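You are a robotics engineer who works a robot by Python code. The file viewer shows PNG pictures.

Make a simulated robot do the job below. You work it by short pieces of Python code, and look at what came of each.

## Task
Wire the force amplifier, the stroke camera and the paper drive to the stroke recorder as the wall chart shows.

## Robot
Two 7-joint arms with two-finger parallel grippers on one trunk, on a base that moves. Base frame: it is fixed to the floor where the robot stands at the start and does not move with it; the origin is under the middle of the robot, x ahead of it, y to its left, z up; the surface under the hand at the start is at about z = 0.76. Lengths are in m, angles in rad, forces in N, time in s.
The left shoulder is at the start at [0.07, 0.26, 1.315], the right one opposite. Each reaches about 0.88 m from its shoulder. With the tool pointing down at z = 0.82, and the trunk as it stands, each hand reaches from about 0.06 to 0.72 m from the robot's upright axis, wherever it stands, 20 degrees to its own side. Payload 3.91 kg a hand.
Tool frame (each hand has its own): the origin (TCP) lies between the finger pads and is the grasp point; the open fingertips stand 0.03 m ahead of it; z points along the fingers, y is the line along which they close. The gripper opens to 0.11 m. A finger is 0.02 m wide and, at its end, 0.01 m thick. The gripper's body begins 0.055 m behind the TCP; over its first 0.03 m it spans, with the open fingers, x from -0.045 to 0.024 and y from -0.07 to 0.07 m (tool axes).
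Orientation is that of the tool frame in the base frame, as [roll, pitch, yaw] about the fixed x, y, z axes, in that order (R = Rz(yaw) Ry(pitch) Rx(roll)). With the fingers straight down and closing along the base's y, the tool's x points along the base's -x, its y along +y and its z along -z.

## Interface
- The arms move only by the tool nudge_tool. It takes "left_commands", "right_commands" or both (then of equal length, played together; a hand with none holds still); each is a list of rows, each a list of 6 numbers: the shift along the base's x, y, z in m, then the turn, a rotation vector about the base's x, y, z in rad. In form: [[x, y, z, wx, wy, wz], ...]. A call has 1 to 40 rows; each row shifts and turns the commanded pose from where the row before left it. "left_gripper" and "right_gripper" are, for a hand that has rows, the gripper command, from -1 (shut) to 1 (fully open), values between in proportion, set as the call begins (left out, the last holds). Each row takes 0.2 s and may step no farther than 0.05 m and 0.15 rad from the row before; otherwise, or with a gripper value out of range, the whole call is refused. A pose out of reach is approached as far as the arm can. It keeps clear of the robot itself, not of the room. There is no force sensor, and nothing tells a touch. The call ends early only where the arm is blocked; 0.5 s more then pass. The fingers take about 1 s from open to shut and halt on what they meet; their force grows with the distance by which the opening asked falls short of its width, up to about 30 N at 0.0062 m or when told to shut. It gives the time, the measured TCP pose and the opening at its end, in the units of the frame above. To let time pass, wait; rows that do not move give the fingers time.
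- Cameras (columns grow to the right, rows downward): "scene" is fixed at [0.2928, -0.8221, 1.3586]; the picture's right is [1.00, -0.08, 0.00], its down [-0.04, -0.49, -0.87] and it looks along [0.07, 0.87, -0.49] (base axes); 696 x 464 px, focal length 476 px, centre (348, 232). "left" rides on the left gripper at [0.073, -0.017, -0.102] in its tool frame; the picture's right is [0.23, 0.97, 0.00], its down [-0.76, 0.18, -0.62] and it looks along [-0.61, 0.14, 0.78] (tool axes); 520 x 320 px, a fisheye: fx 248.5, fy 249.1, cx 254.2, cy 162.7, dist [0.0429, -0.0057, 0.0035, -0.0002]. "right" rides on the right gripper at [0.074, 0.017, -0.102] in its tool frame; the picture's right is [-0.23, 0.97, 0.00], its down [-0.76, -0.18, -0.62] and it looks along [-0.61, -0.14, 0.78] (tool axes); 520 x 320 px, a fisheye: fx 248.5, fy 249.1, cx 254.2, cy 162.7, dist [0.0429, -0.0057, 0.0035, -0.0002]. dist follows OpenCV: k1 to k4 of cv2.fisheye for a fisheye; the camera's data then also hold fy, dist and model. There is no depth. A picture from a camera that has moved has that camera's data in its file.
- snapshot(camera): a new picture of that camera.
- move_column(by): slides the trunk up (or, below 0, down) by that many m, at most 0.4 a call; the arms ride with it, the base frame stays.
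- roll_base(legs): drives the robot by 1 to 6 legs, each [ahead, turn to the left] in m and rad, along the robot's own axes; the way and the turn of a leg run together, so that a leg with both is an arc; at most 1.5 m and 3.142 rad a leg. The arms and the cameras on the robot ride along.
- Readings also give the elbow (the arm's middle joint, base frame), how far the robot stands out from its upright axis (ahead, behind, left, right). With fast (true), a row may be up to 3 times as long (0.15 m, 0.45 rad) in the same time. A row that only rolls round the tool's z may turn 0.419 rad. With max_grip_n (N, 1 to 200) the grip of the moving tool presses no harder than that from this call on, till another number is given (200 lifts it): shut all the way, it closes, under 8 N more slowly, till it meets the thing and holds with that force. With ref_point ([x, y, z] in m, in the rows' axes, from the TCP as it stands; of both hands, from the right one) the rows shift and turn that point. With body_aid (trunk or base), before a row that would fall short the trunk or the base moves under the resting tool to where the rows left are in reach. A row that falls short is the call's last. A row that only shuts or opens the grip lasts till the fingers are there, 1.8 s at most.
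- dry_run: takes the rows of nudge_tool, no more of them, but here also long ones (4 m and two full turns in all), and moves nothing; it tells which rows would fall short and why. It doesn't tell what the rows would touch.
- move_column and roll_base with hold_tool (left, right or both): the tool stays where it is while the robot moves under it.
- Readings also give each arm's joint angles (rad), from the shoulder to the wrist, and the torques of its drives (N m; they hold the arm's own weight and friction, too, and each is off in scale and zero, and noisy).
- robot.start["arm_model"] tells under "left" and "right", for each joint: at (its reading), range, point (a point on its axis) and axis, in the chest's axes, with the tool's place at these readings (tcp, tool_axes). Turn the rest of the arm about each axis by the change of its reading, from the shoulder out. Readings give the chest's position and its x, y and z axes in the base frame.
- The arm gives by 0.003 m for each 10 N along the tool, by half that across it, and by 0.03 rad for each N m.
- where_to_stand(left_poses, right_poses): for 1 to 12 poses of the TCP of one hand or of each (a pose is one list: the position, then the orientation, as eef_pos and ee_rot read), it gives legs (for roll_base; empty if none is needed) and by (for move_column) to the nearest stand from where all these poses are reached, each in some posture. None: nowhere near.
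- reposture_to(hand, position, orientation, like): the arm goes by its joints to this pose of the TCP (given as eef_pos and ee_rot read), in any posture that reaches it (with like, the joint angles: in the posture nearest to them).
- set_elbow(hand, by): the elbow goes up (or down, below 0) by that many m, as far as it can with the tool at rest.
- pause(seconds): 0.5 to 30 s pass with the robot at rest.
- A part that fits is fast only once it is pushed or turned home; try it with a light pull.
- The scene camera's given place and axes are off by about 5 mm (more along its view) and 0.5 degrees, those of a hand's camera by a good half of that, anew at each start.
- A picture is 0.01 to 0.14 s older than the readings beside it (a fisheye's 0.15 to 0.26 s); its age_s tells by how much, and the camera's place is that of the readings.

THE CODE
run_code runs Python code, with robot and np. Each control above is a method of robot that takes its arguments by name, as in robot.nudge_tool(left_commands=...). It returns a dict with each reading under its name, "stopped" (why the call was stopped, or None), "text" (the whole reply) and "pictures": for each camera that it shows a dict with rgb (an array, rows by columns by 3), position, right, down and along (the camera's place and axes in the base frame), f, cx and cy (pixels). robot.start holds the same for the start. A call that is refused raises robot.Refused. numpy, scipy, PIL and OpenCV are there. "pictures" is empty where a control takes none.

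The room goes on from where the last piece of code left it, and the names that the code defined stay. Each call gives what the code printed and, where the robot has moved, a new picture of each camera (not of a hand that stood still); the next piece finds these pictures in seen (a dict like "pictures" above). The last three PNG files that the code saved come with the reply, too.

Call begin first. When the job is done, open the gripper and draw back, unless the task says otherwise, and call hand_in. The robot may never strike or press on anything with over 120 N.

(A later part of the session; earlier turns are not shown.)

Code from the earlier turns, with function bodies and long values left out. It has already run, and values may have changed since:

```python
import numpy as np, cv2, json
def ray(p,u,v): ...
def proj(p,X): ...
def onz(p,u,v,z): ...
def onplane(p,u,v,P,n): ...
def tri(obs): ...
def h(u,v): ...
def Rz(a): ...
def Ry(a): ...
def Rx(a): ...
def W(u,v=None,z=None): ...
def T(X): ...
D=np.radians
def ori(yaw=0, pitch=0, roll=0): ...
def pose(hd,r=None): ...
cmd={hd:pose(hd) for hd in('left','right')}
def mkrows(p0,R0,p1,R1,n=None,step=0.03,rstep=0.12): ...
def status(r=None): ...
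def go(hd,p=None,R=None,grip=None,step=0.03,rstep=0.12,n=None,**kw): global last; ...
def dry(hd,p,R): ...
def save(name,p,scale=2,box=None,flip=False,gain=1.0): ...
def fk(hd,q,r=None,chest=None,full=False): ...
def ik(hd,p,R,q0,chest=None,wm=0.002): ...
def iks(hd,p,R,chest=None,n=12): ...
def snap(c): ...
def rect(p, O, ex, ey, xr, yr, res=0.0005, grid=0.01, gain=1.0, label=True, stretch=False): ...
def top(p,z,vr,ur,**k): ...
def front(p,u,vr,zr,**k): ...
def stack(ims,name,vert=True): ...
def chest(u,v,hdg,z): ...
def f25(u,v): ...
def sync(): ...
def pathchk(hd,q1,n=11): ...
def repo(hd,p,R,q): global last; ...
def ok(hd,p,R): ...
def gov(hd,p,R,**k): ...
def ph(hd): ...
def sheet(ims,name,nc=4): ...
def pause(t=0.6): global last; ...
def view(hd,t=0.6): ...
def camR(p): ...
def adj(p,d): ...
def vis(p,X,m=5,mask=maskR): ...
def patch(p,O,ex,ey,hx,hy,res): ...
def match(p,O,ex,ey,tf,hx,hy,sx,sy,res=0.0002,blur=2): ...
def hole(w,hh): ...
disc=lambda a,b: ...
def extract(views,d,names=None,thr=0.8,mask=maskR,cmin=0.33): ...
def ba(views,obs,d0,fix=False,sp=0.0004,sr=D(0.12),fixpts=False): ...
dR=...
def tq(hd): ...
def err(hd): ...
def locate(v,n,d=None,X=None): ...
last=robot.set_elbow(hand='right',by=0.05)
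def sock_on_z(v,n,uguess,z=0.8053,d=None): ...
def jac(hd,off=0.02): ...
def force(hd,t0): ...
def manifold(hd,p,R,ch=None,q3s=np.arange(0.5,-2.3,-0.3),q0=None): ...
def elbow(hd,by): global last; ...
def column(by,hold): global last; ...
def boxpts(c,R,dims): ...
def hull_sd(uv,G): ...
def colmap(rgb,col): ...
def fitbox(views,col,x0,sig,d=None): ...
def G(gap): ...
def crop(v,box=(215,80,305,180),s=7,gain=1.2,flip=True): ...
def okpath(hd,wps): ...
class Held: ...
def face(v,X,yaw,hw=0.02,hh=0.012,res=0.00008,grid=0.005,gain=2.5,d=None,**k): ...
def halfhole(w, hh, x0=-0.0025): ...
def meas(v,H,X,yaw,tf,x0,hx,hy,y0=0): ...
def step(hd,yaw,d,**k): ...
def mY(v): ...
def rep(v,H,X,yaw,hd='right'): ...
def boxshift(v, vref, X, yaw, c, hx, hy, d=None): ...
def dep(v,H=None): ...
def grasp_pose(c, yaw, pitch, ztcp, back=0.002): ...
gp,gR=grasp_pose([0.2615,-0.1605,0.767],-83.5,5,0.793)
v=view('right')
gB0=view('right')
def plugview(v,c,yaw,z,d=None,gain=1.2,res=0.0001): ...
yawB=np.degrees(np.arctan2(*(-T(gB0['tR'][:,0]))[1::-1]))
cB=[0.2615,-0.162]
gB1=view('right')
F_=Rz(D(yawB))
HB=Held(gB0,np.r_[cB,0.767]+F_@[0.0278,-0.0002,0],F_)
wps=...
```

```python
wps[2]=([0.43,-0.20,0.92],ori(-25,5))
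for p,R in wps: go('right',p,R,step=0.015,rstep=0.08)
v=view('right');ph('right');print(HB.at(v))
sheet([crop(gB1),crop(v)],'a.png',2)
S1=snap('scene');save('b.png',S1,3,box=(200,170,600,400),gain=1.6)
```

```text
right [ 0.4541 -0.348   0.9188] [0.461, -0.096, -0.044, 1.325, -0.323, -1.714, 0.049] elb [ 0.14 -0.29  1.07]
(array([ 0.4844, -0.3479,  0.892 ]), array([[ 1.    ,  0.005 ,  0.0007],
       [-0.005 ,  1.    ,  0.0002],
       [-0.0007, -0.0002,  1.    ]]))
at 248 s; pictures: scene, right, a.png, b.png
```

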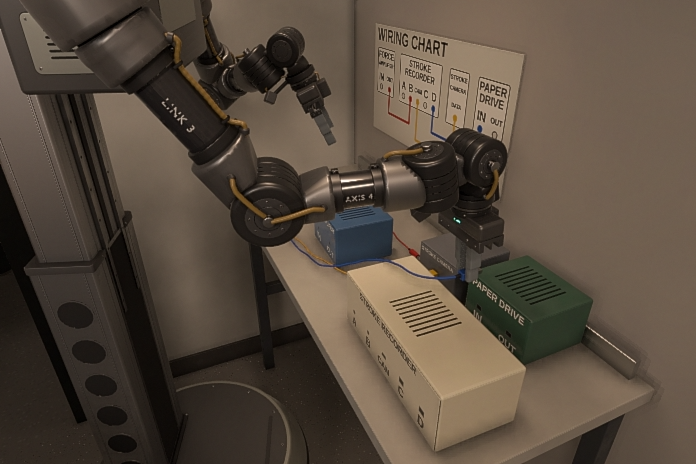

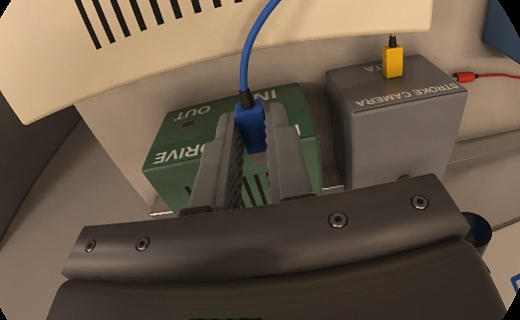

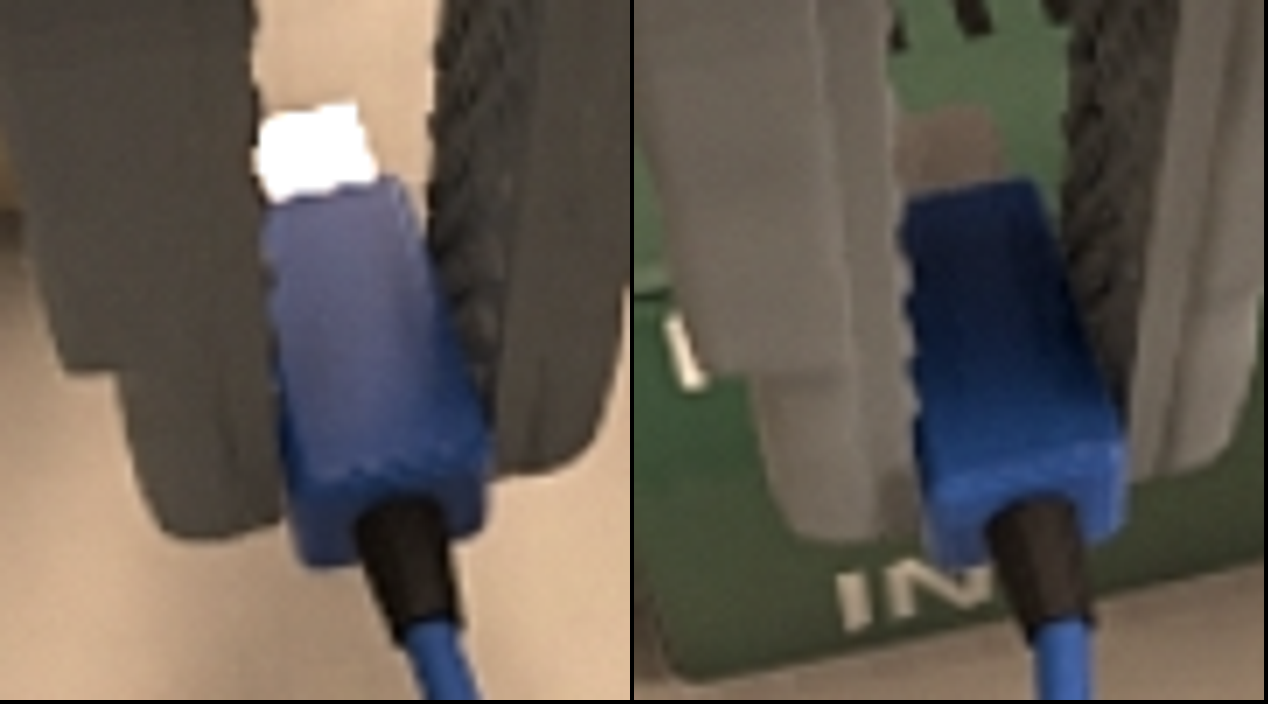

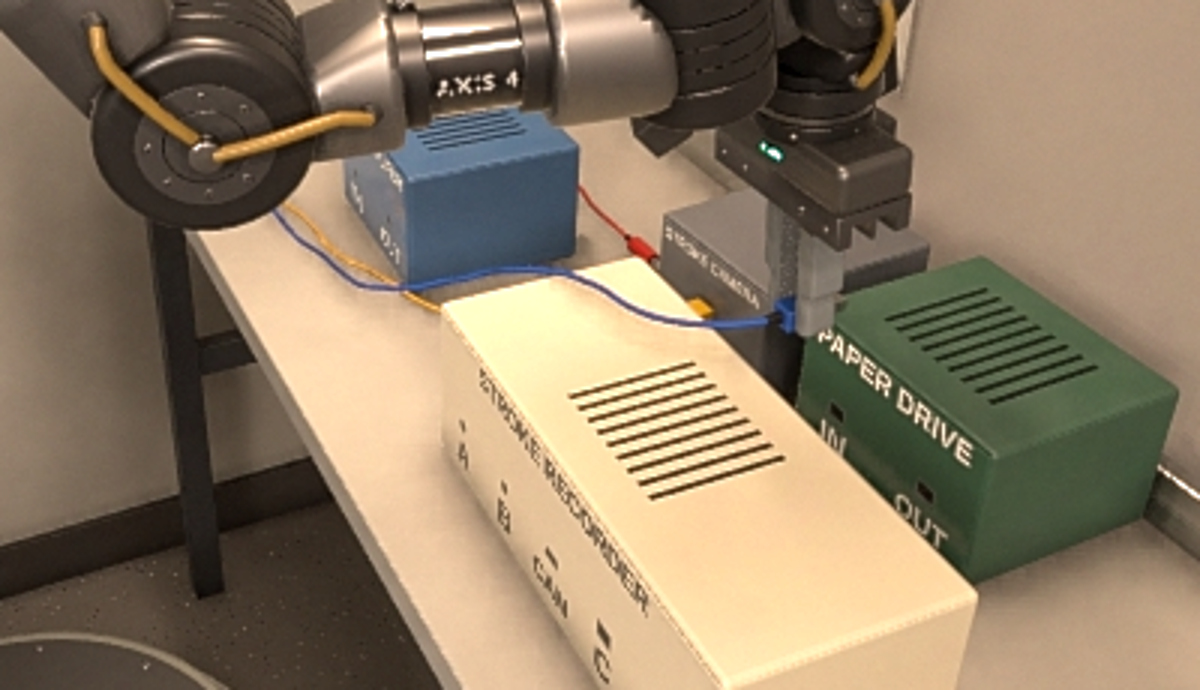

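```python
t0=tq('right');XI=np.array([0.497,-0.3455,0.8053]);ims=[]
for z in(0.89,0.865,0.845):
    go('right',[0.46,-0.344,z],step=0.006);v=view('right');rep(v,HB,XI,0);ims.append(crop(v,box=(190,20,330,200),s=3,gain=2))
sheet(ims,'a.png',3)
sheet([crop(gB1),crop(v,gain=2)],'b.png',2)
```

```text
to socket [  6.29   1.75 -56.21] F [-0.5 -0.3 -0.1] err [-1.3 -1.6  0. ] [-0.09  0.07 -0.26]
to socket [  6.03   0.57 -31.35] F [-0.7 -0.1  1. ] err [-1.2 -1.8 -0.8] [-0.09  0.07 -0.26]
to socket [  6.14   1.52 -12.4 ] F [-0.2 -0.4 -0.1] err [-1.3 -2.1 -0.9] [-0.09  0.07 -0.26]
at 254 s; pictures: scene, right, a.png, b.png
```

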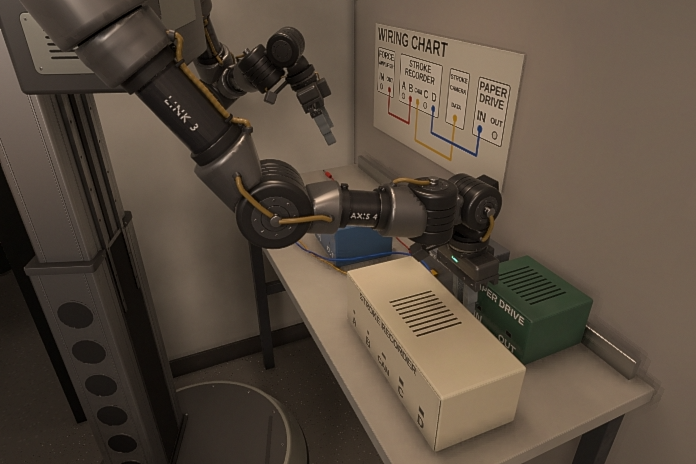

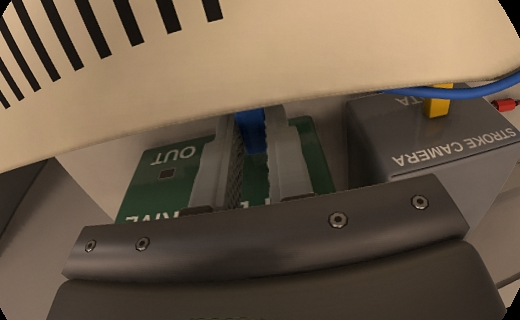

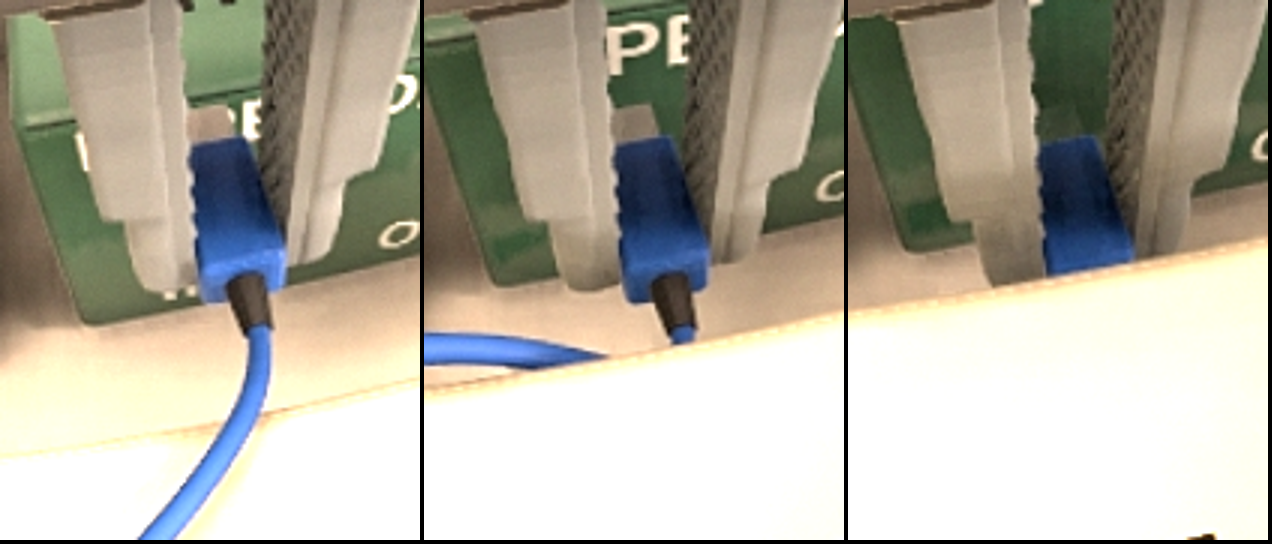

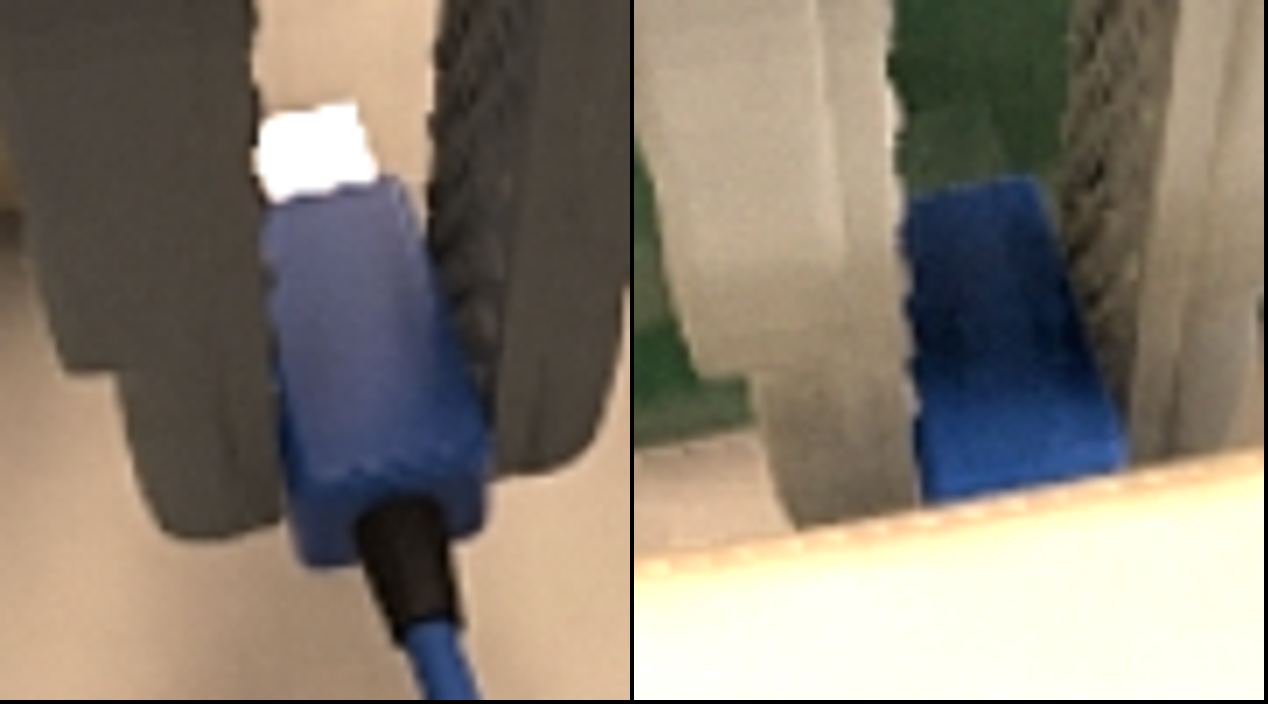

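```python
go('right',[0.46,-0.3435,0.8315],step=0.004);v=view('right');rep(v,HB,XI,0)
stack([crop(v,box=(215,120,305,200),gain=2.8),face(v,XI,0,gain=3.5)],'a.png',False)
face(v,XI+[0,-0.04,0],0,0.08,0.05,0.00015,0.01,2.5).save('b.png')
```

```text
to socket [6.98 1.68 1.68] F [-0.1 -0.5  0. ] err [-1.  -2.9 -1.1] [-0.09  0.07 -0.26]
at 256 s; pictures: scene, right, a.png, b.png
```

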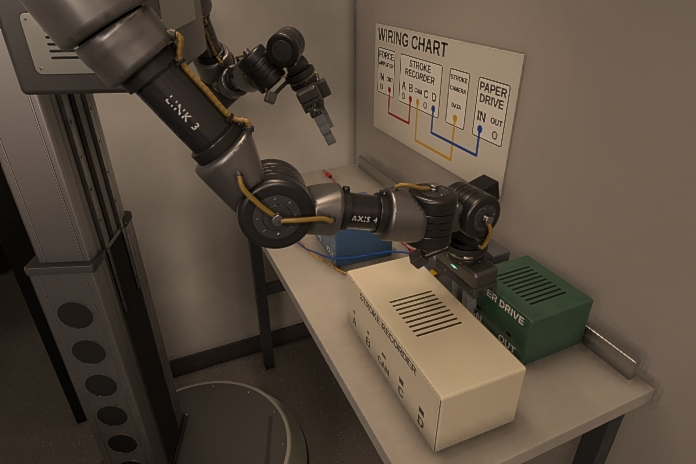

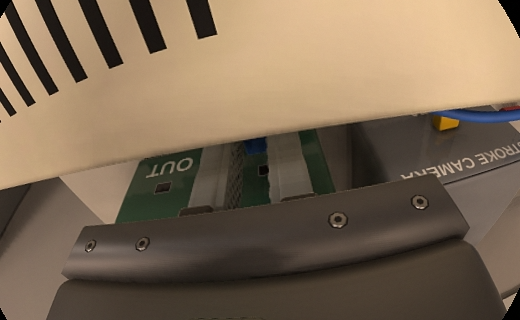

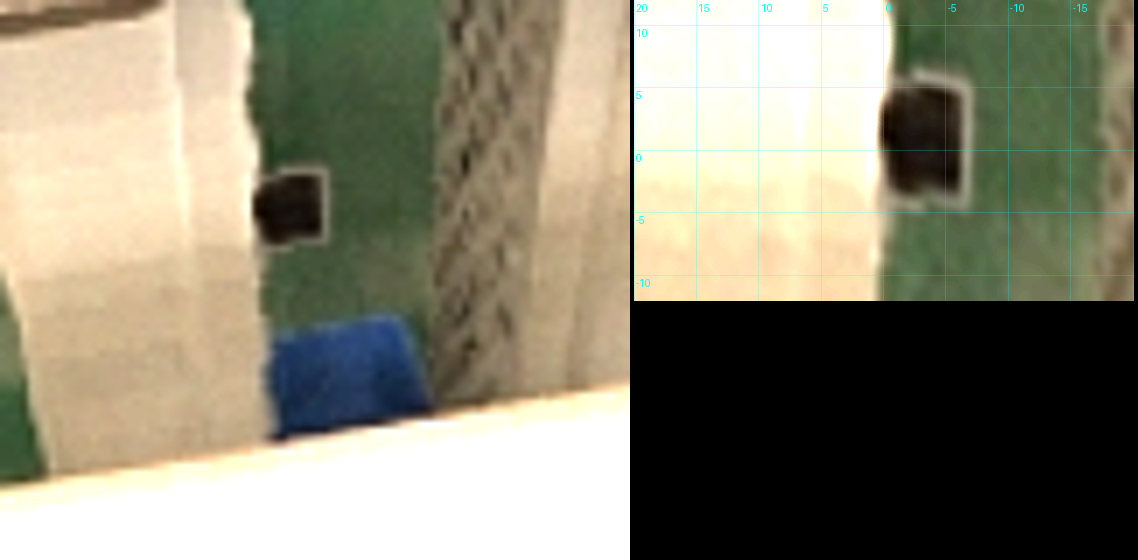

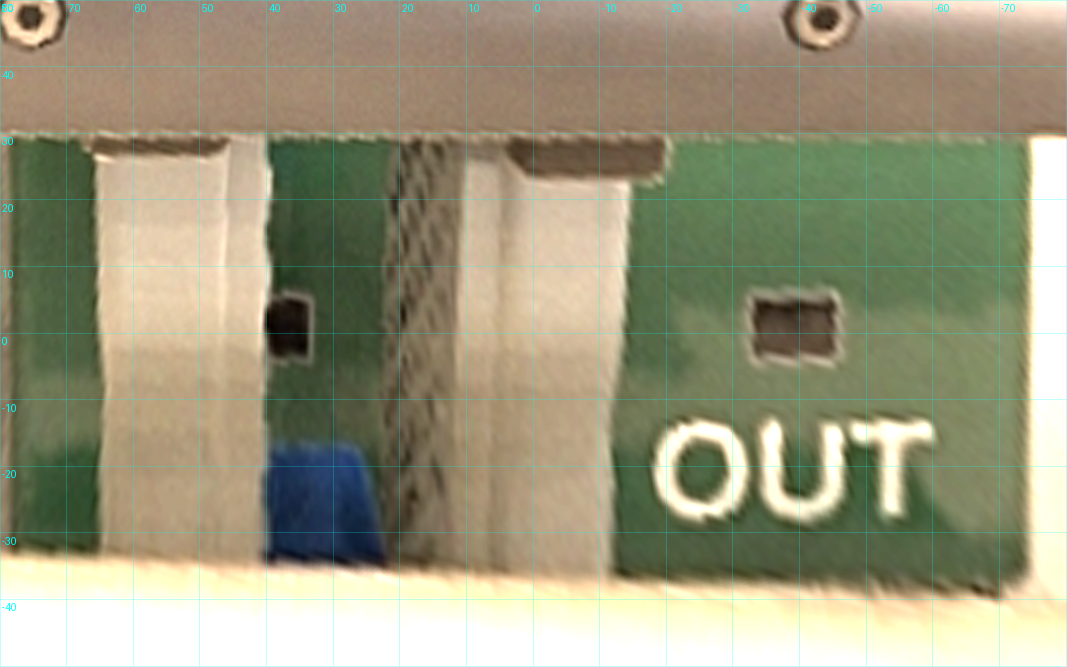

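```python
def rimhole(w,hh,x0=0,y0=0,out=0.6):
    def f(a,b):
        a=abs(a+x0);b=abs(b+y0)
        return np.where((a<w/2)&(b<hh/2),0,np.where((a<w/2+0.0009)&(b<hh/2+0.0009),1.,out))
    return f
XI=np.array([0.4975,-0.3453,0.8053]);XO=XI+[0,-0.0793,0]
def mI(v):
    a,b,c=meas(v,HB,XO,0,rimhole(.0128,.0088),0,0.009,0.007);a=a+[0,0.0793,0];b=b+[0,0.0793,0]
    a2,_,c2=meas(v,HB,XI,0,rimhole(.0128,.0088,-0.006,0.0045,0.5),-0.006,0.003,0.003,0.0045)
    print('via OUT',np.round(a*1000,2),'c%.2f'%c,'IN corner',np.round(a2*1000,2),'c%.2f'%c2,'readings',np.round(b*1000,2),*err('right'));return a
a=mI(v);ims=[]
for i in range(2):
    step('right',0,[0.002,a[1]*0.8,a[2]*0.7],step=0.002);v=view('right');a=mI(v);ims.append(crop(v,box=(225,135,295,195),gain=3,s=6))
sheet(ims,'a.png',3)
```

```text
via OUT [7.48 1.45 2.09] c0.88 IN corner [7.48 1.87 1.8 ] c0.92 readings [7.48 1.88 1.68] [-1.  -2.9 -1.1] [-0.09  0.07 -0.26]
via OUT [ 5.56 -0.27  0.22] c0.88 IN corner [ 5.56  0.51 -0.16] c0.96 readings [ 5.56  0.3  -0.15] [-1.  -1.7 -2.5] [-0.09  0.02 -0.26]
via OUT [ 3.42  0.62 -0.05] c0.88 IN corner [ 3.42  1.   -0.16] c0.95 readings [ 3.42  0.04 -0.99] [-0.9 -2.3 -0.7] [-0.09  0.02 -0.26]
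at 259 s; pictures: scene, right, a.png
```

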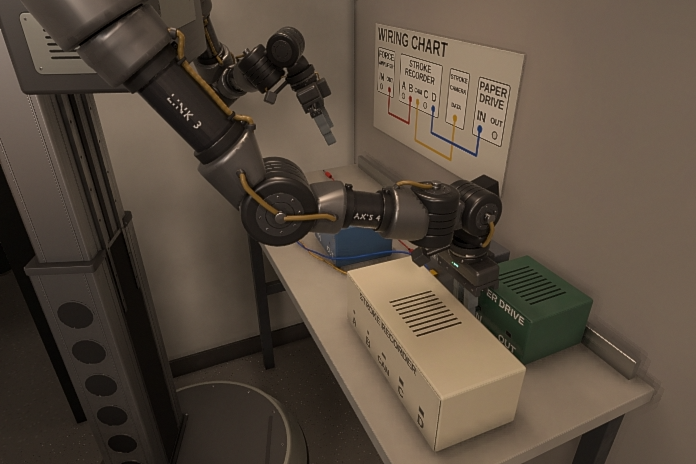

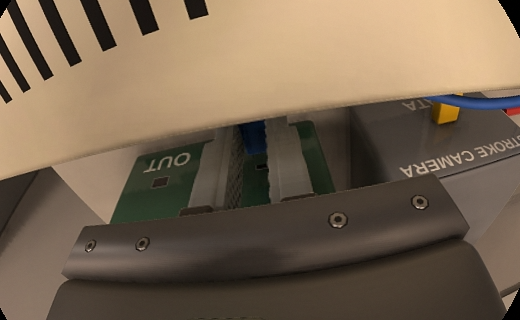

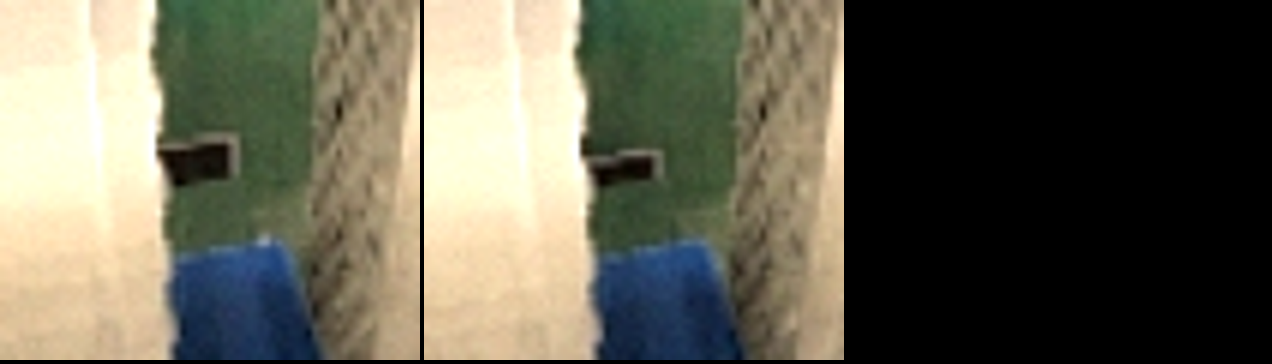

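```python
t0=tq('right');vref=v;ims=[]
def depI(v):
    b,F=rep(v,HB,XI,0);s_=boxshift(v,vref,XI,0,(-0.0793,-0.008),0.022,0.016);print('   box',*s_,'depth',round(-b[0]*1000-s_[1],1));return b,F
for dd in ([0.002,0.0008,-0.0002],[0.002,0,0],[0.002,0,0],[0.002,0,0]):
    step('right',0,dd,step=0.001);v=view('right');b,F=depI(v);ims.append(crop(v,box=(225,135,295,195),gain=3,s=6))
    if F[0]>6:break
sheet(ims,'a.png',3)
```

```text
to socket [ 2.64 -0.56 -0.75] F [ 0.8 -0.6 -0.9] err [-0.3 -2.4 -0.8] [-0.09  0.07 -0.26]
   box 0.98 -1.0 -0.3 depth -1.6
to socket [-0.61  0.35 -0.49] F [ 0.4 -0.1 -0.5] err [-0.4 -2.1 -0.9] [-0.09  0.07 -0.26]
   box 0.98 0.5 -2.1 depth 0.1
to socket [-1.79 -1.15  0.48] F [ 1.5 -0.3  1.1] err [-1.8 -2.7 -1.6] [-0.03  0.19 -0.2 ]
   box 0.96 -0.4 0.9 depth 2.2
to socket [-3.19 -0.05  1.03] F [ 4.2 -0.2  2.3] err [-2.4 -2.4 -1.8] [-0.03  0.3  -0.2 ]
   box 0.96 -0.4 -0.3 depth 3.6
at 264 s; pictures: scene, right, a.png
```

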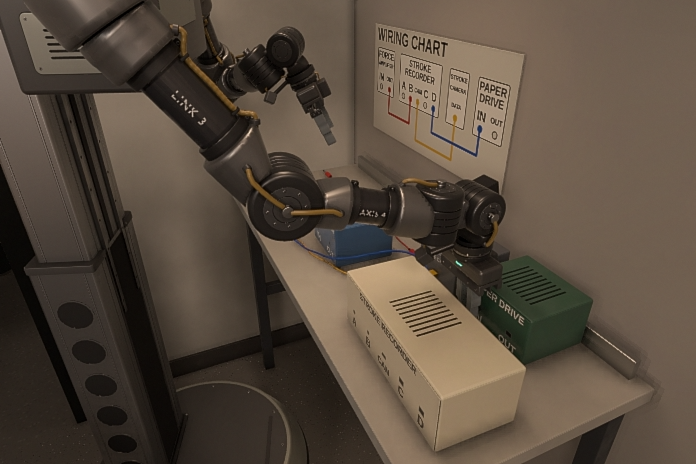

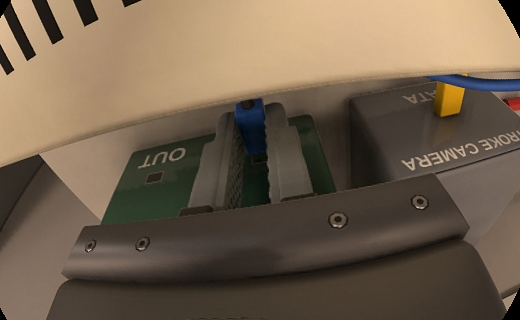

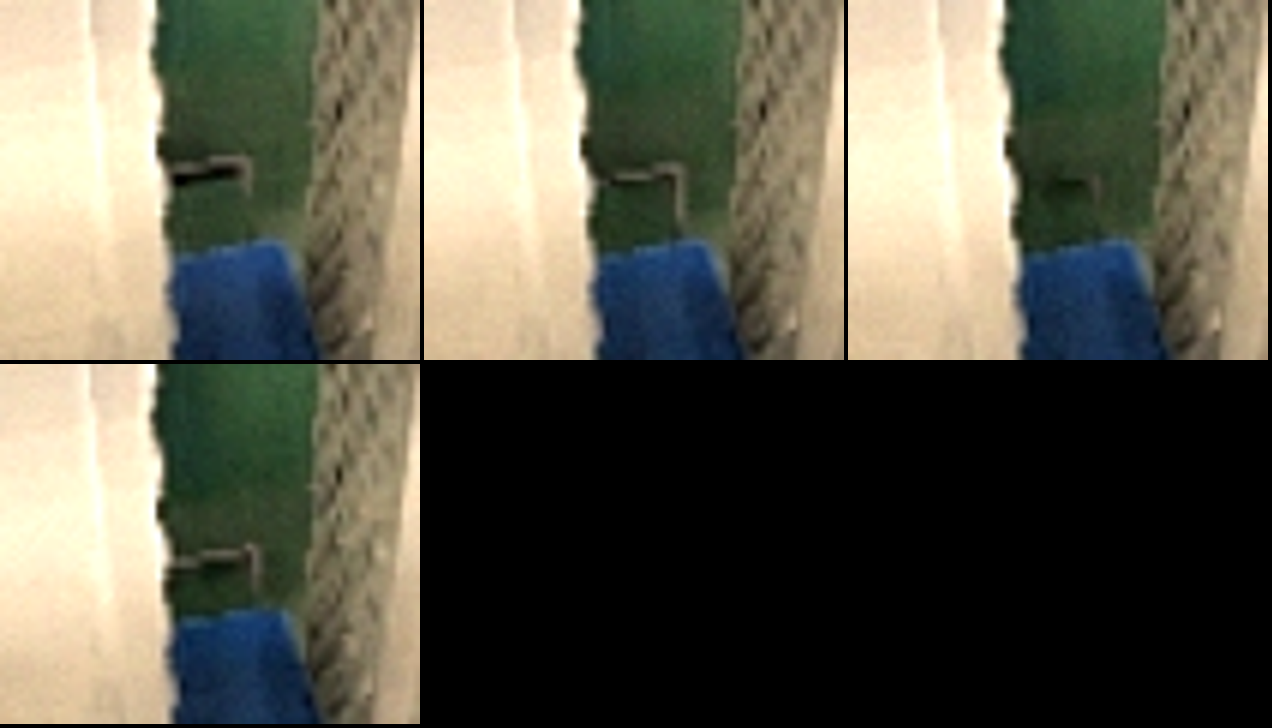

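```python
ims=[]
step('right',0,[0,0,-0.0004])
for i in range(9):
    step('right',0,[0.002,0,0],step=0.001);v=view('right');b,F=depI(v);ims.append(crop(v,box=(225,135,295,195),gain=3,s=5))
    if F[0]>20:break
sheet(ims,'a.png',4)
```

```text
to socket [-4.85 -0.32 -0.3 ] F [ 6.5 -0.6  2.1] err [-3.5 -1.7 -1.6] [-0.15  0.36 -0.15]
   box 0.96 1.1 -0.9 depth 3.8
to socket [-6.89 -0.94  1.33] F [ 5.5 -0.1  0.7] err [-2.5 -1.8 -1.3] [-0.03  0.24 -0.2 ]
   box 0.95 -0.4 0.9 depth 7.3
to socket [-7.14  0.17  0.03] F [ 8.7 -0.1 -0.7] err [-3.7 -3.8 -0.5] [-0.15  0.36 -0.27]
   box 0.96 0.2 -1.2 depth 6.9
to socket [-8.6  -0.31  1.67] F [11.7 -0.6 -2.4] err [-5.7 -3.1 -2. ] [-0.15  0.47 -0.27]
   box 0.94 -0.1 0.3 depth 8.7
to socket [-8.17 -0.1   1.99] F [14.8 -0.8 -2.7] err [-6.3 -2.8 -1.8] [-0.2   0.53 -0.27]
   box 0.95 -1.6 0.6 depth 9.8
to socket [-11.69   0.31   1.5 ] F [12.7 -1.2 -1.3] err [-5.8 -3.9 -1.4] [-0.09  0.65 -0.26]
   box 0.95 -1.0 0.0 depth 12.7
to socket [-11.29  -0.4    1.46] F [13.1 -0.7 -1.3] err [-5.8 -1.9 -1.8] [-0.09  0.65 -0.26]
   box 0.95 -2.2 0.6 depth 13.5
to socket [-13.     0.33   1.46] F [17.1 -2.  -0.8] err [-7.6 -2.  -1.6] [-0.15  0.76 -0.21]
   box 0.95 -0.7 0.0 depth 13.7
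to socket [-15.37  -0.55   1.08] F [18.7 -3.  -1.7] err [-7.6 -2.5 -0.4] [-0.02  0.76 -0.2 ]
   box 0.95 1.1 0.6 depth 14.3
at 275 s; pictures: scene, right, a.png
```

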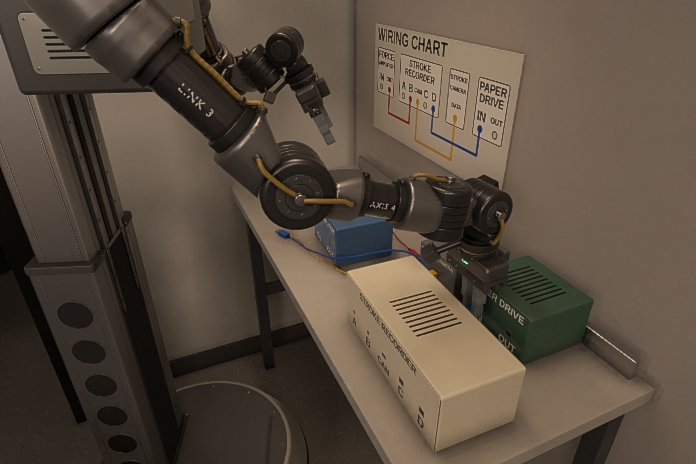

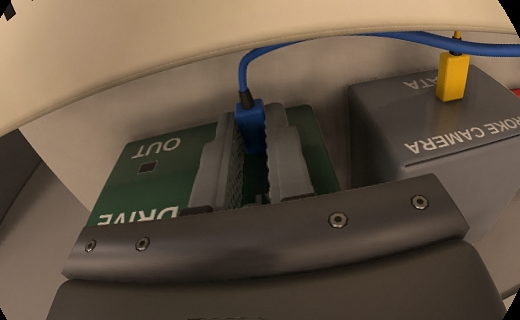

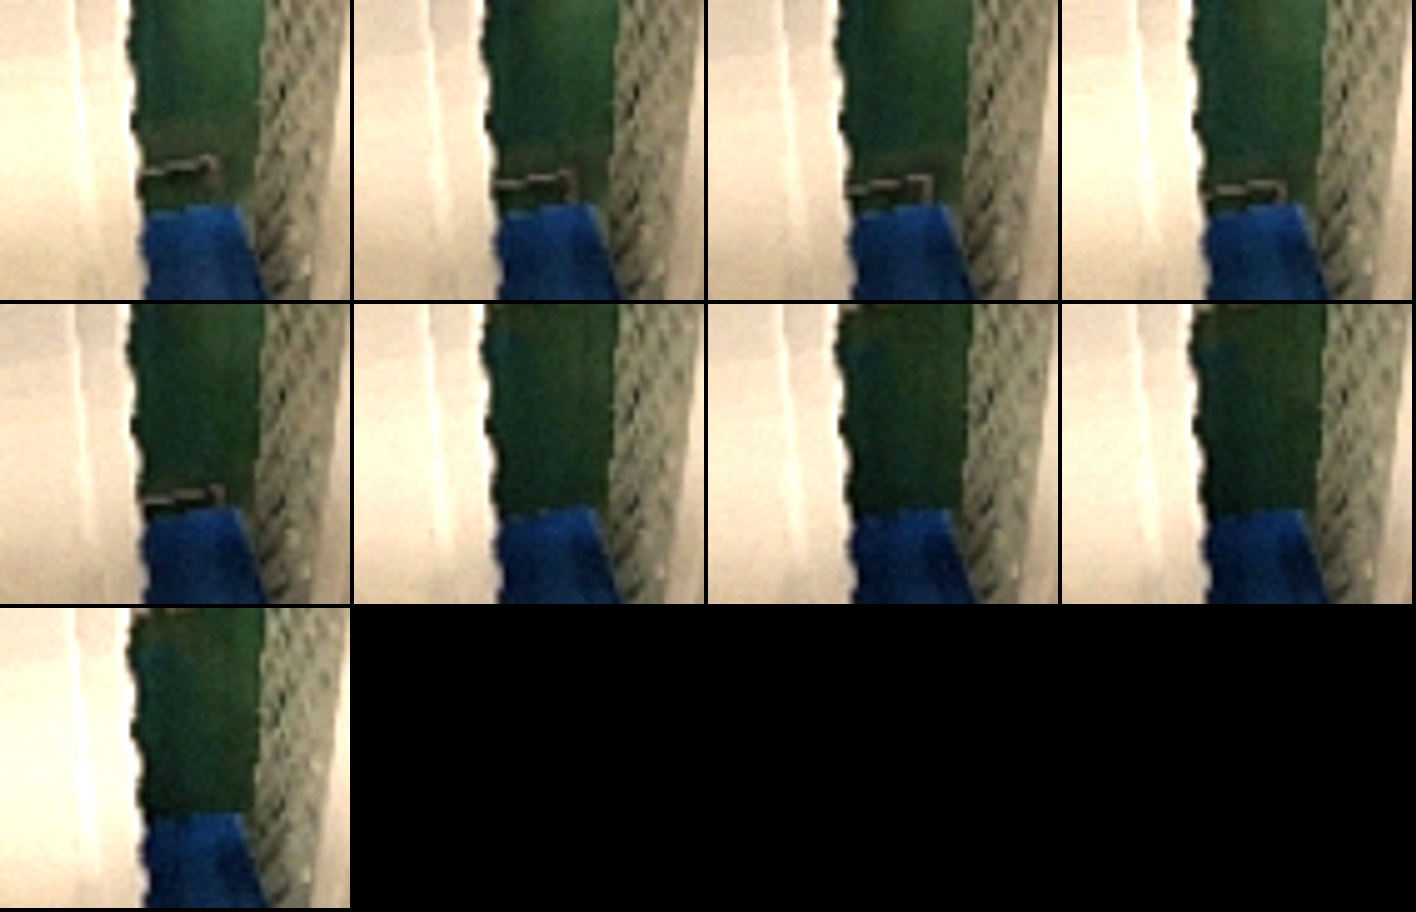

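```python
step('right',0,[-0.007,0,0],step=0.002);v=view('right');depI(v)
for i in range(4):
    step('right',0,[-0.001,0,0],step=0.001);v=view('right');b,F=depI(v)
    if F[0]<-3:break
step('right',0,[0.005,0,0],step=0.002);v=view('right');depI(v)
step('right',0,[-0.003,0,0],step=0.002)
go('right',grip=G(0.030),n=4)
v1=view('right')
step('right',0,[-0.003,0,0.035],step=0.008)
go('right',[0.47,-0.35,0.925],ori(0,0),grip=G(0.06),step=0.015)
v2=view('right')
stack([crop(v1,gain=2.5),top(adj(v2,dR),0.812,(-0.39,-0.29),(0.42,0.52),res=0.0002,gain=2)],'a.png',False)
```

```text
to socket [-15.03  -0.32   0.99] F [ 1.  -2.8  4.8] err [-1.  -2.6 -0.7] [ 0.03  0.13 -0.14]
   box 0.94 0.5 0.3 depth 14.5
to socket [-14.22  -0.22   0.75] F [-2.  -2.1  5.2] err [ 0.  -2.6 -0.8] [ 0.03  0.02 -0.14]
   box 0.94 0.2 0.0 depth 14.0
to socket [-13.52  -0.25   1.3 ] F [-5.6 -2.8  5.7] err [ 0.9 -2.5 -0.8] [-0.09 -0.16 -0.09]
   box 0.94 -1.3 0.6 depth 14.8
to socket [-15.    -1.06   0.55] F [ 6.6 -3.1  1.4] err [-3.9 -2.6 -0.6] [-0.03  0.3  -0.14]
   box 0.95 1.1 0.6 depth 13.9
at 286 s; pictures: scene, right, a.png
```

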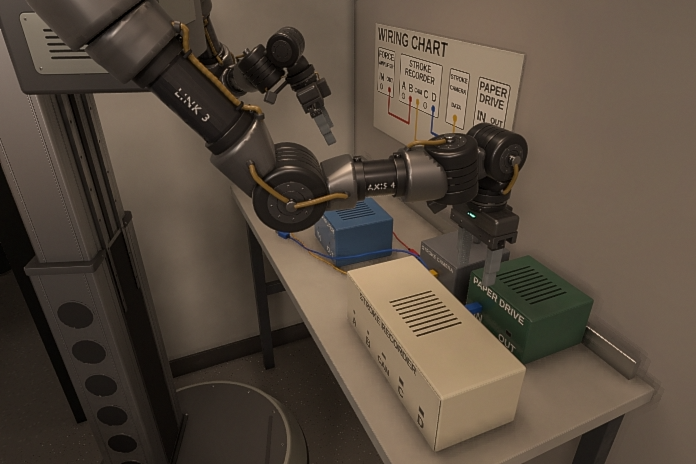

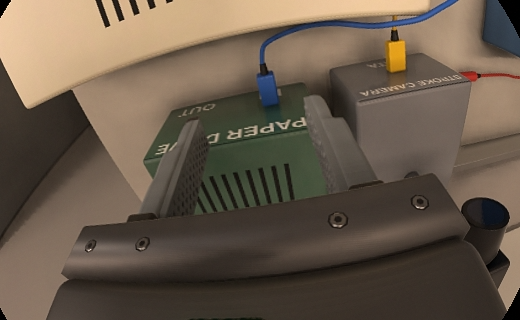

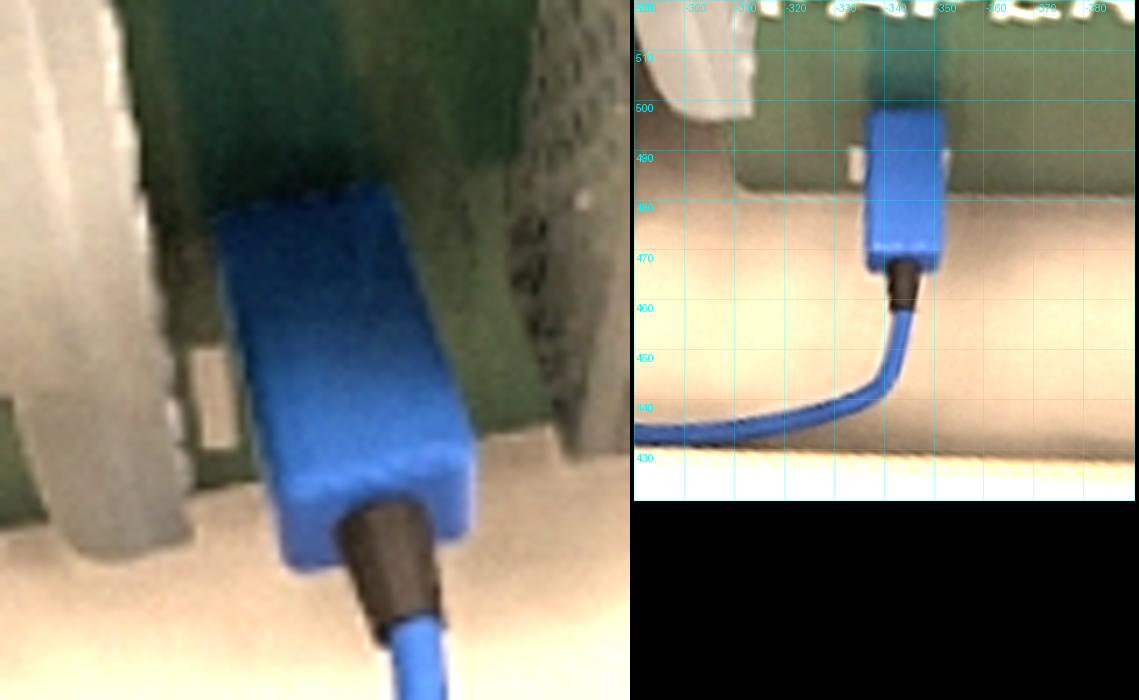

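```python
go('right',[0.42,-0.36,0.93],ori(0,10))
qo=np.array([1.2,0.0,-1.9,1.3,-1.2,-0.3,1.4])
for hdg in(-20,0,10,20,30):
    print('heading',hdg)
    for p,y in(([0.26,0.17,0.792],90),([0.29,0.28,0.792],90),([0.29,0.28,0.92],90),([0.52,0.2,0.792],90),([0.30,-0.02,0.83],0),([0.25,-0.32,0.83],0),([0.245,-0.5,0.83],0)):
        o=[]
        for zc in(1.30,1.38):
            q,e,m=ik('right',W(p),ori(y,5),qo+[0,0,0,0,0,0,D(90-y)*0.7],chest(-0.038,0.014,hdg,zc));o.append('%s e%.3f m%.2f'%(np.round(q,1),e,m))
        print('  ',p,y,*o)
vl=view('left')
stack([top(vl,0.765,(-0.2,0.55),(0.2,0.65),res=0.0008,grid=0.05,gain=1.8),top(snap('scene'),0.765,(-0.2,0.55),(0.2,0.65),res=0.0008,grid=0.05,gain=1.6)],'a.png')
```

```text
heading -20
   [0.26, 0.17, 0.792] 90 [ 0.1 -0.4 -1.2  1.3 -0.1 -1.6 -0.6] e0.024 m0.00 [ 0.2 -0.4 -1.2  1.  -0.3 -1.3 -0.4] e0.026 m0.00
   [0.29, 0.28, 0.792] 90 [ 0.2 -0.4 -1.3  1.3 -0.2 -1.4 -0.4] e0.113 m0.00 [ 0.2 -0.4 -1.3  1.  -0.3 -1.2 -0.3] e0.117 m0.00
   [0.29, 0.28, 0.92] 90 [ 0.8 -0.4 -1.5  1.4 -1.3 -0.7  1.1] e0.157 m0.00 [ 0.1 -0.4 -1.3  1.4 -0.1 -1.5 -0.5] e0.118 m0.00
   [0.52, 0.2, 0.792] 90 [ 0.7 -0.4 -1.2  0.8 -0.8 -0.9  0.2] e0.159 m0.00 [ 0.6 -0.4 -1.1  0.8 -0.6 -0.9 -0.1] e0.171 m0.00
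   [0.3, -0.02, 0.83] 0 [ 1.1 -0.2 -1.8  1.5 -1.5 -0.6  3. ] e0.001 m0.00 [ 0.8 -0.2 -1.7  1.3 -1.3 -0.8  2.6] e0.000 m0.14
   [0.25, -0.32, 0.83] 0 [ 1.2  0.6 -1.9  2.  -1.1 -0.6  2.6] e0.000 m0.35 [ 0.9  0.6 -1.7  1.8 -1.1 -0.7  2.2] e0.000 m0.40
   [0.245, -0.5, 0.83] 0 [ 1.1  1.  -1.7  1.8 -1.  -0.4  1.9] e0.000 m0.43 [ 0.9  0.9 -1.5  1.5 -0.9 -0.4  1.7] e0.000 m0.52
heading 0
   [0.26, 0.17, 0.792] 90 [ 1.  -0.4 -1.8  1.3 -1.3 -0.5  1.6] e0.000 m0.02 [ 0.3 -0.3 -1.   1.1 -0.8 -1.3  0.2] e0.000 m0.12
   [0.29, 0.28, 0.792] 90 [ 0.3 -0.4 -1.   1.2 -0.4 -1.5 -0.1] e0.055 m0.00 [ 0.4 -0.4 -1.1  0.9 -0.5 -1.2  0.1] e0.057 m0.00
   [0.29, 0.28, 0.92] 90 [ 1.1 -0.4 -1.5  1.3 -1.4 -0.4  1.6] e0.073 m0.00 [ 0.8 -0.4 -1.4  1.1 -1.3 -0.8  1.2] e0.066 m0.00
   [0.52, 0.2, 0.792] 90 [ 0.8 -0.4 -0.7  0.5 -0.7 -1.1 -0.1] e0.058 m0.00 [ 0.7 -0.4 -0.7  0.5 -0.5 -1.  -0.4] e0.079 m0.00
   [0.3, -0.02, 0.83] 0 [ 0.9  0.2 -1.6  1.7 -1.5 -0.7  3. ] e0.048 m0.00 [ 0.8  0.1 -1.6  1.6 -1.4 -0.9  3. ] e0.000 m0.00
   [0.25, -0.32, 0.83] 0 [ 1.   1.  -1.8  2.3 -1.1 -0.8  2.7] e0.000 m0.25 [ 0.5  1.  -1.4  2.  -1.  -0.8  2.3] e0.000 m0.50
   [0.245, -0.5, 0.83] 0 [ 0.3  1.4 -1.1  2.  -0.8 -0.4  1.9] e0.000 m0.53 [ 0.2  1.3 -1.   1.8 -0.7 -0.4  1.7] e0.000 m0.76
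heading 10
   [0.26, 0.17, 0.792] 90 [ 1.1 -0.2 -1.9  1.4 -1.2 -0.5  1.8] e0.000 m0.15 [ 0.5 -0.2 -1.2  1.1 -1.2 -1.1  0.9] e0.000 m0.23
   [0.29, 0.28, 0.792] 90 [ 0.7 -0.4 -1.2  0.9 -1.2 -1.   1. ] e0.021 m0.00 [ 0.4 -0.4 -1.   0.8 -0.5 -1.2  0.2] e0.019 m0.00
   [0.29, 0.28, 0.92] 90 [ 1.2 -0.4 -1.6  1.2 -1.5 -0.4  1.8] e0.025 m0.00 [ 0.9 -0.4 -1.4  1.  -1.4 -0.7  1.5] e0.023 m0.00
   [0.52, 0.2, 0.792] 90 [ 1.3 -0.4 -2.4  0.6 -0.8  0.4  1.5] e0.024 m0.00 [ 0.8 -0.4 -0.4  0.3 -0.2 -1.  -0.7] e0.033 m0.00
   [0.3, -0.02, 0.83] 0 [ 0.8  0.4 -1.4  1.9 -1.5 -0.8  3. ] e0.065 m0.00 [ 0.7  0.3 -1.4  1.7 -1.5 -1.   3. ] e0.014 m0.00
   [0.25, -0.32, 0.83] 0 [ 0.7  1.2 -1.6  2.3 -1.  -0.8  2.6] e0.000 m0.18 [ 0.1  1.1 -1.   2.1 -0.8 -0.9  2.2] e0.000 m0.44
   [0.245, -0.5, 0.83] 0 [ 0.   1.6 -1.2  2.  -0.4 -0.4  1.9] e0.000 m0.48 [-0.   1.4 -1.1  1.8 -0.3 -0.4  1.8] e0.000 m0.70
heading 20
   [0.26, 0.17, 0.792] 90 [ 1.1 -0.1 -2.   1.6 -1.2 -0.5  2. ] e0.000 m0.29 [ 0.8 -0.  -1.7  1.3 -1.1 -0.7  1.5] e0.000 m0.32
   [0.29, 0.28, 0.792] 90 [ 1.  -0.3 -1.7  1.  -1.2 -0.5  1.6] e0.000 m0.08 [ 0.5 -0.3 -0.9  0.8 -0.7 -1.2  0.5] e0.000 m0.09
   [0.29, 0.28, 0.92] 90 [ 1.5 -0.3 -1.9  1.4 -1.2 -0.1  2.1] e0.000 m0.06 [ 1.2 -0.3 -1.9  1.2 -1.2 -0.3  1.9] e0.000 m0.07
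   [0.52, 0.2, 0.792] 90 [ 1.2 -0.2 -1.8  0.5 -1.1  0.   1.1] e0.000 m0.22 [ 1.  -0.3 -2.6  0.3 -0.7  0.5  1.5] e0.011 m0.00
   [0.3, -0.02, 0.83] 0 [ 0.5  0.6 -1.2  2.  -1.5 -0.9  3. ] e0.075 m0.00 [ 0.5  0.4 -1.2  1.8 -1.5 -1.   3. ] e0.024 m0.00
   [0.25, -0.32, 0.83] 0 [ 0.1  1.4 -1.2  2.4 -0.6 -0.9  2.3] e0.000 m0.15 [-0.1  1.3 -1.1  2.1 -0.4 -0.9  2.1] e0.000 m0.40
   [0.245, -0.5, 0.83] 0 [-0.1  1.7 -1.5  2.   0.1 -0.3  1.9] e0.000 m0.49 [-0.2  1.5 -1.4  1.8  0.1 -0.3  1.9] e0.000 m0.71
heading 30
   [0.26, 0.17, 0.792] 90 [ 1.1  0.  -2.   1.8 -1.1 -0.5  2.2] e0.000 m0.32 [ 0.8  0.1 -1.7  1.5 -1.1 -0.7  1.8] e0.000 m0.35
   [0.29, 0.28, 0.792] 90 [ 1.1 -0.1 -1.8  1.3 -1.2 -0.4  1.9] e0.000 m0.26 [ 0.5 -0.1 -0.9  1.  -1.  -1.2  0.8] e0.000 m0.26
   [0.29, 0.28, 0.92] 90 [ 1.5 -0.2 -1.9  1.6 -1.1 -0.1  2.3] e0.000 m0.24 [ 1.3 -0.2 -1.9  1.4 -1.2 -0.3  2.1] e0.000 m0.25
   [0.52, 0.2, 0.792] 90 [ 1.2  0.2 -1.8  1.  -1.1 -0.2  1.3] e0.000 m0.40 [ 0.9  0.  -1.3  0.5 -1.  -0.4  0.7] e0.000 m0.43
   [0.3, -0.02, 0.83] 0 [ 0.3  0.7 -0.9  2.1 -1.5 -1.   3. ] e0.078 m0.00 [ 0.3  0.6 -1.   1.9 -1.5 -1.1  3. ] e0.027 m0.00
   [0.25, -0.32, 0.83] 0 [-0.2  1.5 -1.4  2.4  0.2 -0.9  1.9] e0.000 m0.15 [-0.2  1.3 -1.4  2.1  0.1 -0.8  2. ] e0.000 m0.40
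   [0.245, -0.5, 0.83] 0 [-0.3  1.6 -1.7  2.   0.6 -0.3  1.9] e0.000 m0.55 [-0.4  1.5 -1.6  1.7  0.4 -0.3  2. ] e0.000 m0.77
at 287 s; pictures: scene, right, a.png
```

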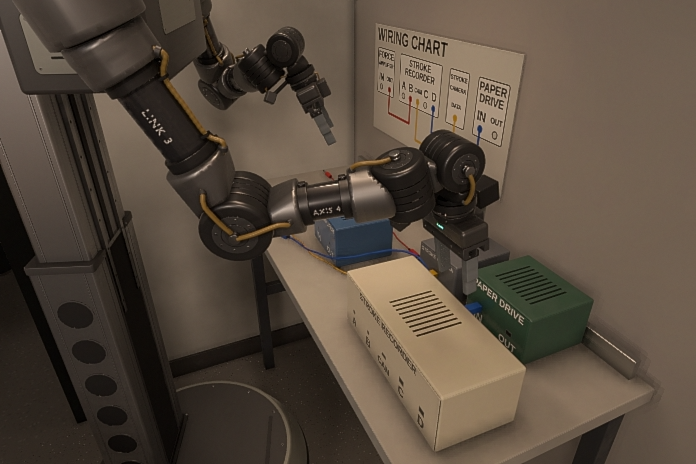

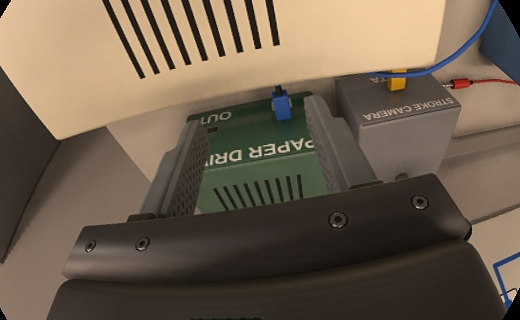

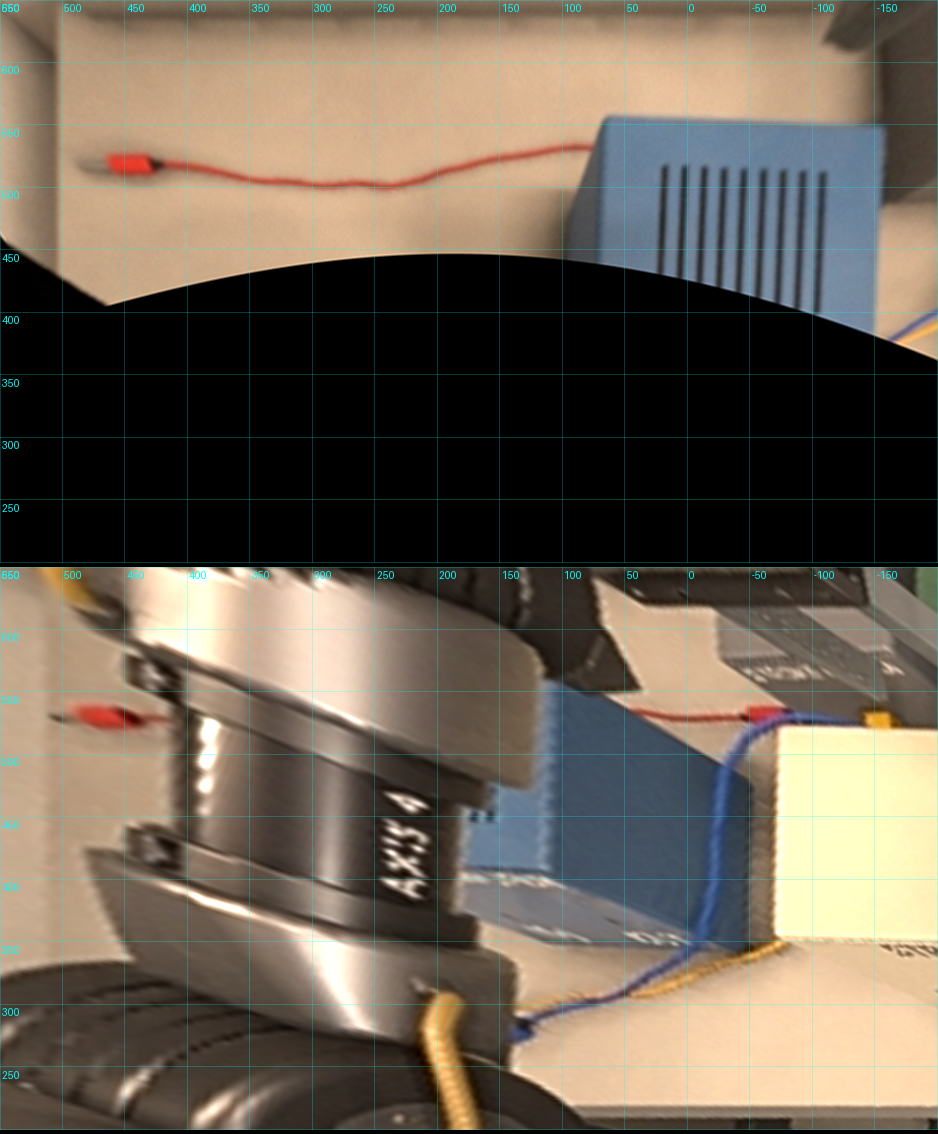

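```python
def robframe(hd,q):
    p,R,pts=fk(hd,q,chest=(np.array([0,0,last['chest position'][2]]),np.eye(3)),full=True)
    print('tcp',np.round(p,2),'z',np.round(R[:,2],2),'x',np.round(R[:,0],2),'elb',np.round(pts[3],2),'j5',np.round(pts[4],2),'j6',np.round(pts[5],2))
for q in ([-0.9,0.15,0,2.3,0,-1.4,0],[-0.7,0.15,0,2.3,0,-1.3,0],[-0.6,0.12,0,2.2,0,-1.4,0]):
    robframe('left',np.array(q))
qT=np.array([-0.7,0.15,0,2.3,0,-1.3,0]);pathchk('left',qT)
```

```text
tcp [0.1  0.31 0.86] z [ 0.01  0.09 -1.  ] x [-0.99  0.12  0.01] elb [-0.2   0.32  1.14] j5 [0.02 0.3  1.07] j6 [0.09 0.29 1.05]
tcp [0.22 0.3  0.88] z [ 0.3   0.08 -0.95] x [-0.95  0.13 -0.29] elb [-0.15  0.32  1.09] j5 [0.08 0.3  1.06] j6 [0.16 0.29 1.07]
tcp [0.23 0.3  0.86] z [ 0.2   0.08 -0.98] x [-0.98  0.09 -0.19] elb [-0.12  0.31  1.07] j5 [0.12 0.29 1.04] j6 [0.19 0.29 1.04]
  tcp [0.4  0.14 1.03] elb [0.22 0.42 1.08] wr [0.32 0.17 1.2 ] z [ 0.4  -0.15 -0.91]
  tcp [0.39 0.14 1.02] elb [0.2  0.42 1.07] wr [0.32 0.17 1.19] z [ 0.41 -0.15 -0.9 ]
  tcp [0.39 0.14 1.01] elb [0.17 0.41 1.06] wr [0.31 0.17 1.18] z [ 0.41 -0.15 -0.9 ]
  tcp [0.38 0.14 0.99] elb [0.14 0.4  1.06] wr [0.3  0.17 1.16] z [ 0.41 -0.14 -0.9 ]
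  tcp [0.37 0.15 0.98] elb [0.11 0.4  1.05] wr [0.3  0.17 1.15] z [ 0.41 -0.14 -0.9 ]
  tcp [0.36 0.16 0.96] elb [0.08 0.39 1.05] wr [0.29 0.18 1.14] z [ 0.41 -0.12 -0.9 ]
  tcp [0.35 0.17 0.95] elb [0.05 0.39 1.05] wr [0.28 0.19 1.12] z [ 0.4  -0.11 -0.91]
  tcp [0.34 0.18 0.93] elb [0.02 0.38 1.06] wr [0.26 0.2  1.11] z [ 0.38 -0.09 -0.92]
  tcp [0.32 0.19 0.92] elb [-0.01  0.37  1.07] wr [0.25 0.21 1.09] z [ 0.36 -0.07 -0.93]
  tcp [0.3  0.21 0.9 ] elb [-0.04  0.37  1.08] wr [0.23 0.22 1.08] z [ 0.34 -0.05 -0.94]
  tcp [0.27 0.22 0.88] elb [-0.07  0.36  1.09] wr [0.21 0.23 1.07] z [ 0.31 -0.03 -0.95]
at 287 s; pictures: none, as the robot has not moved
```

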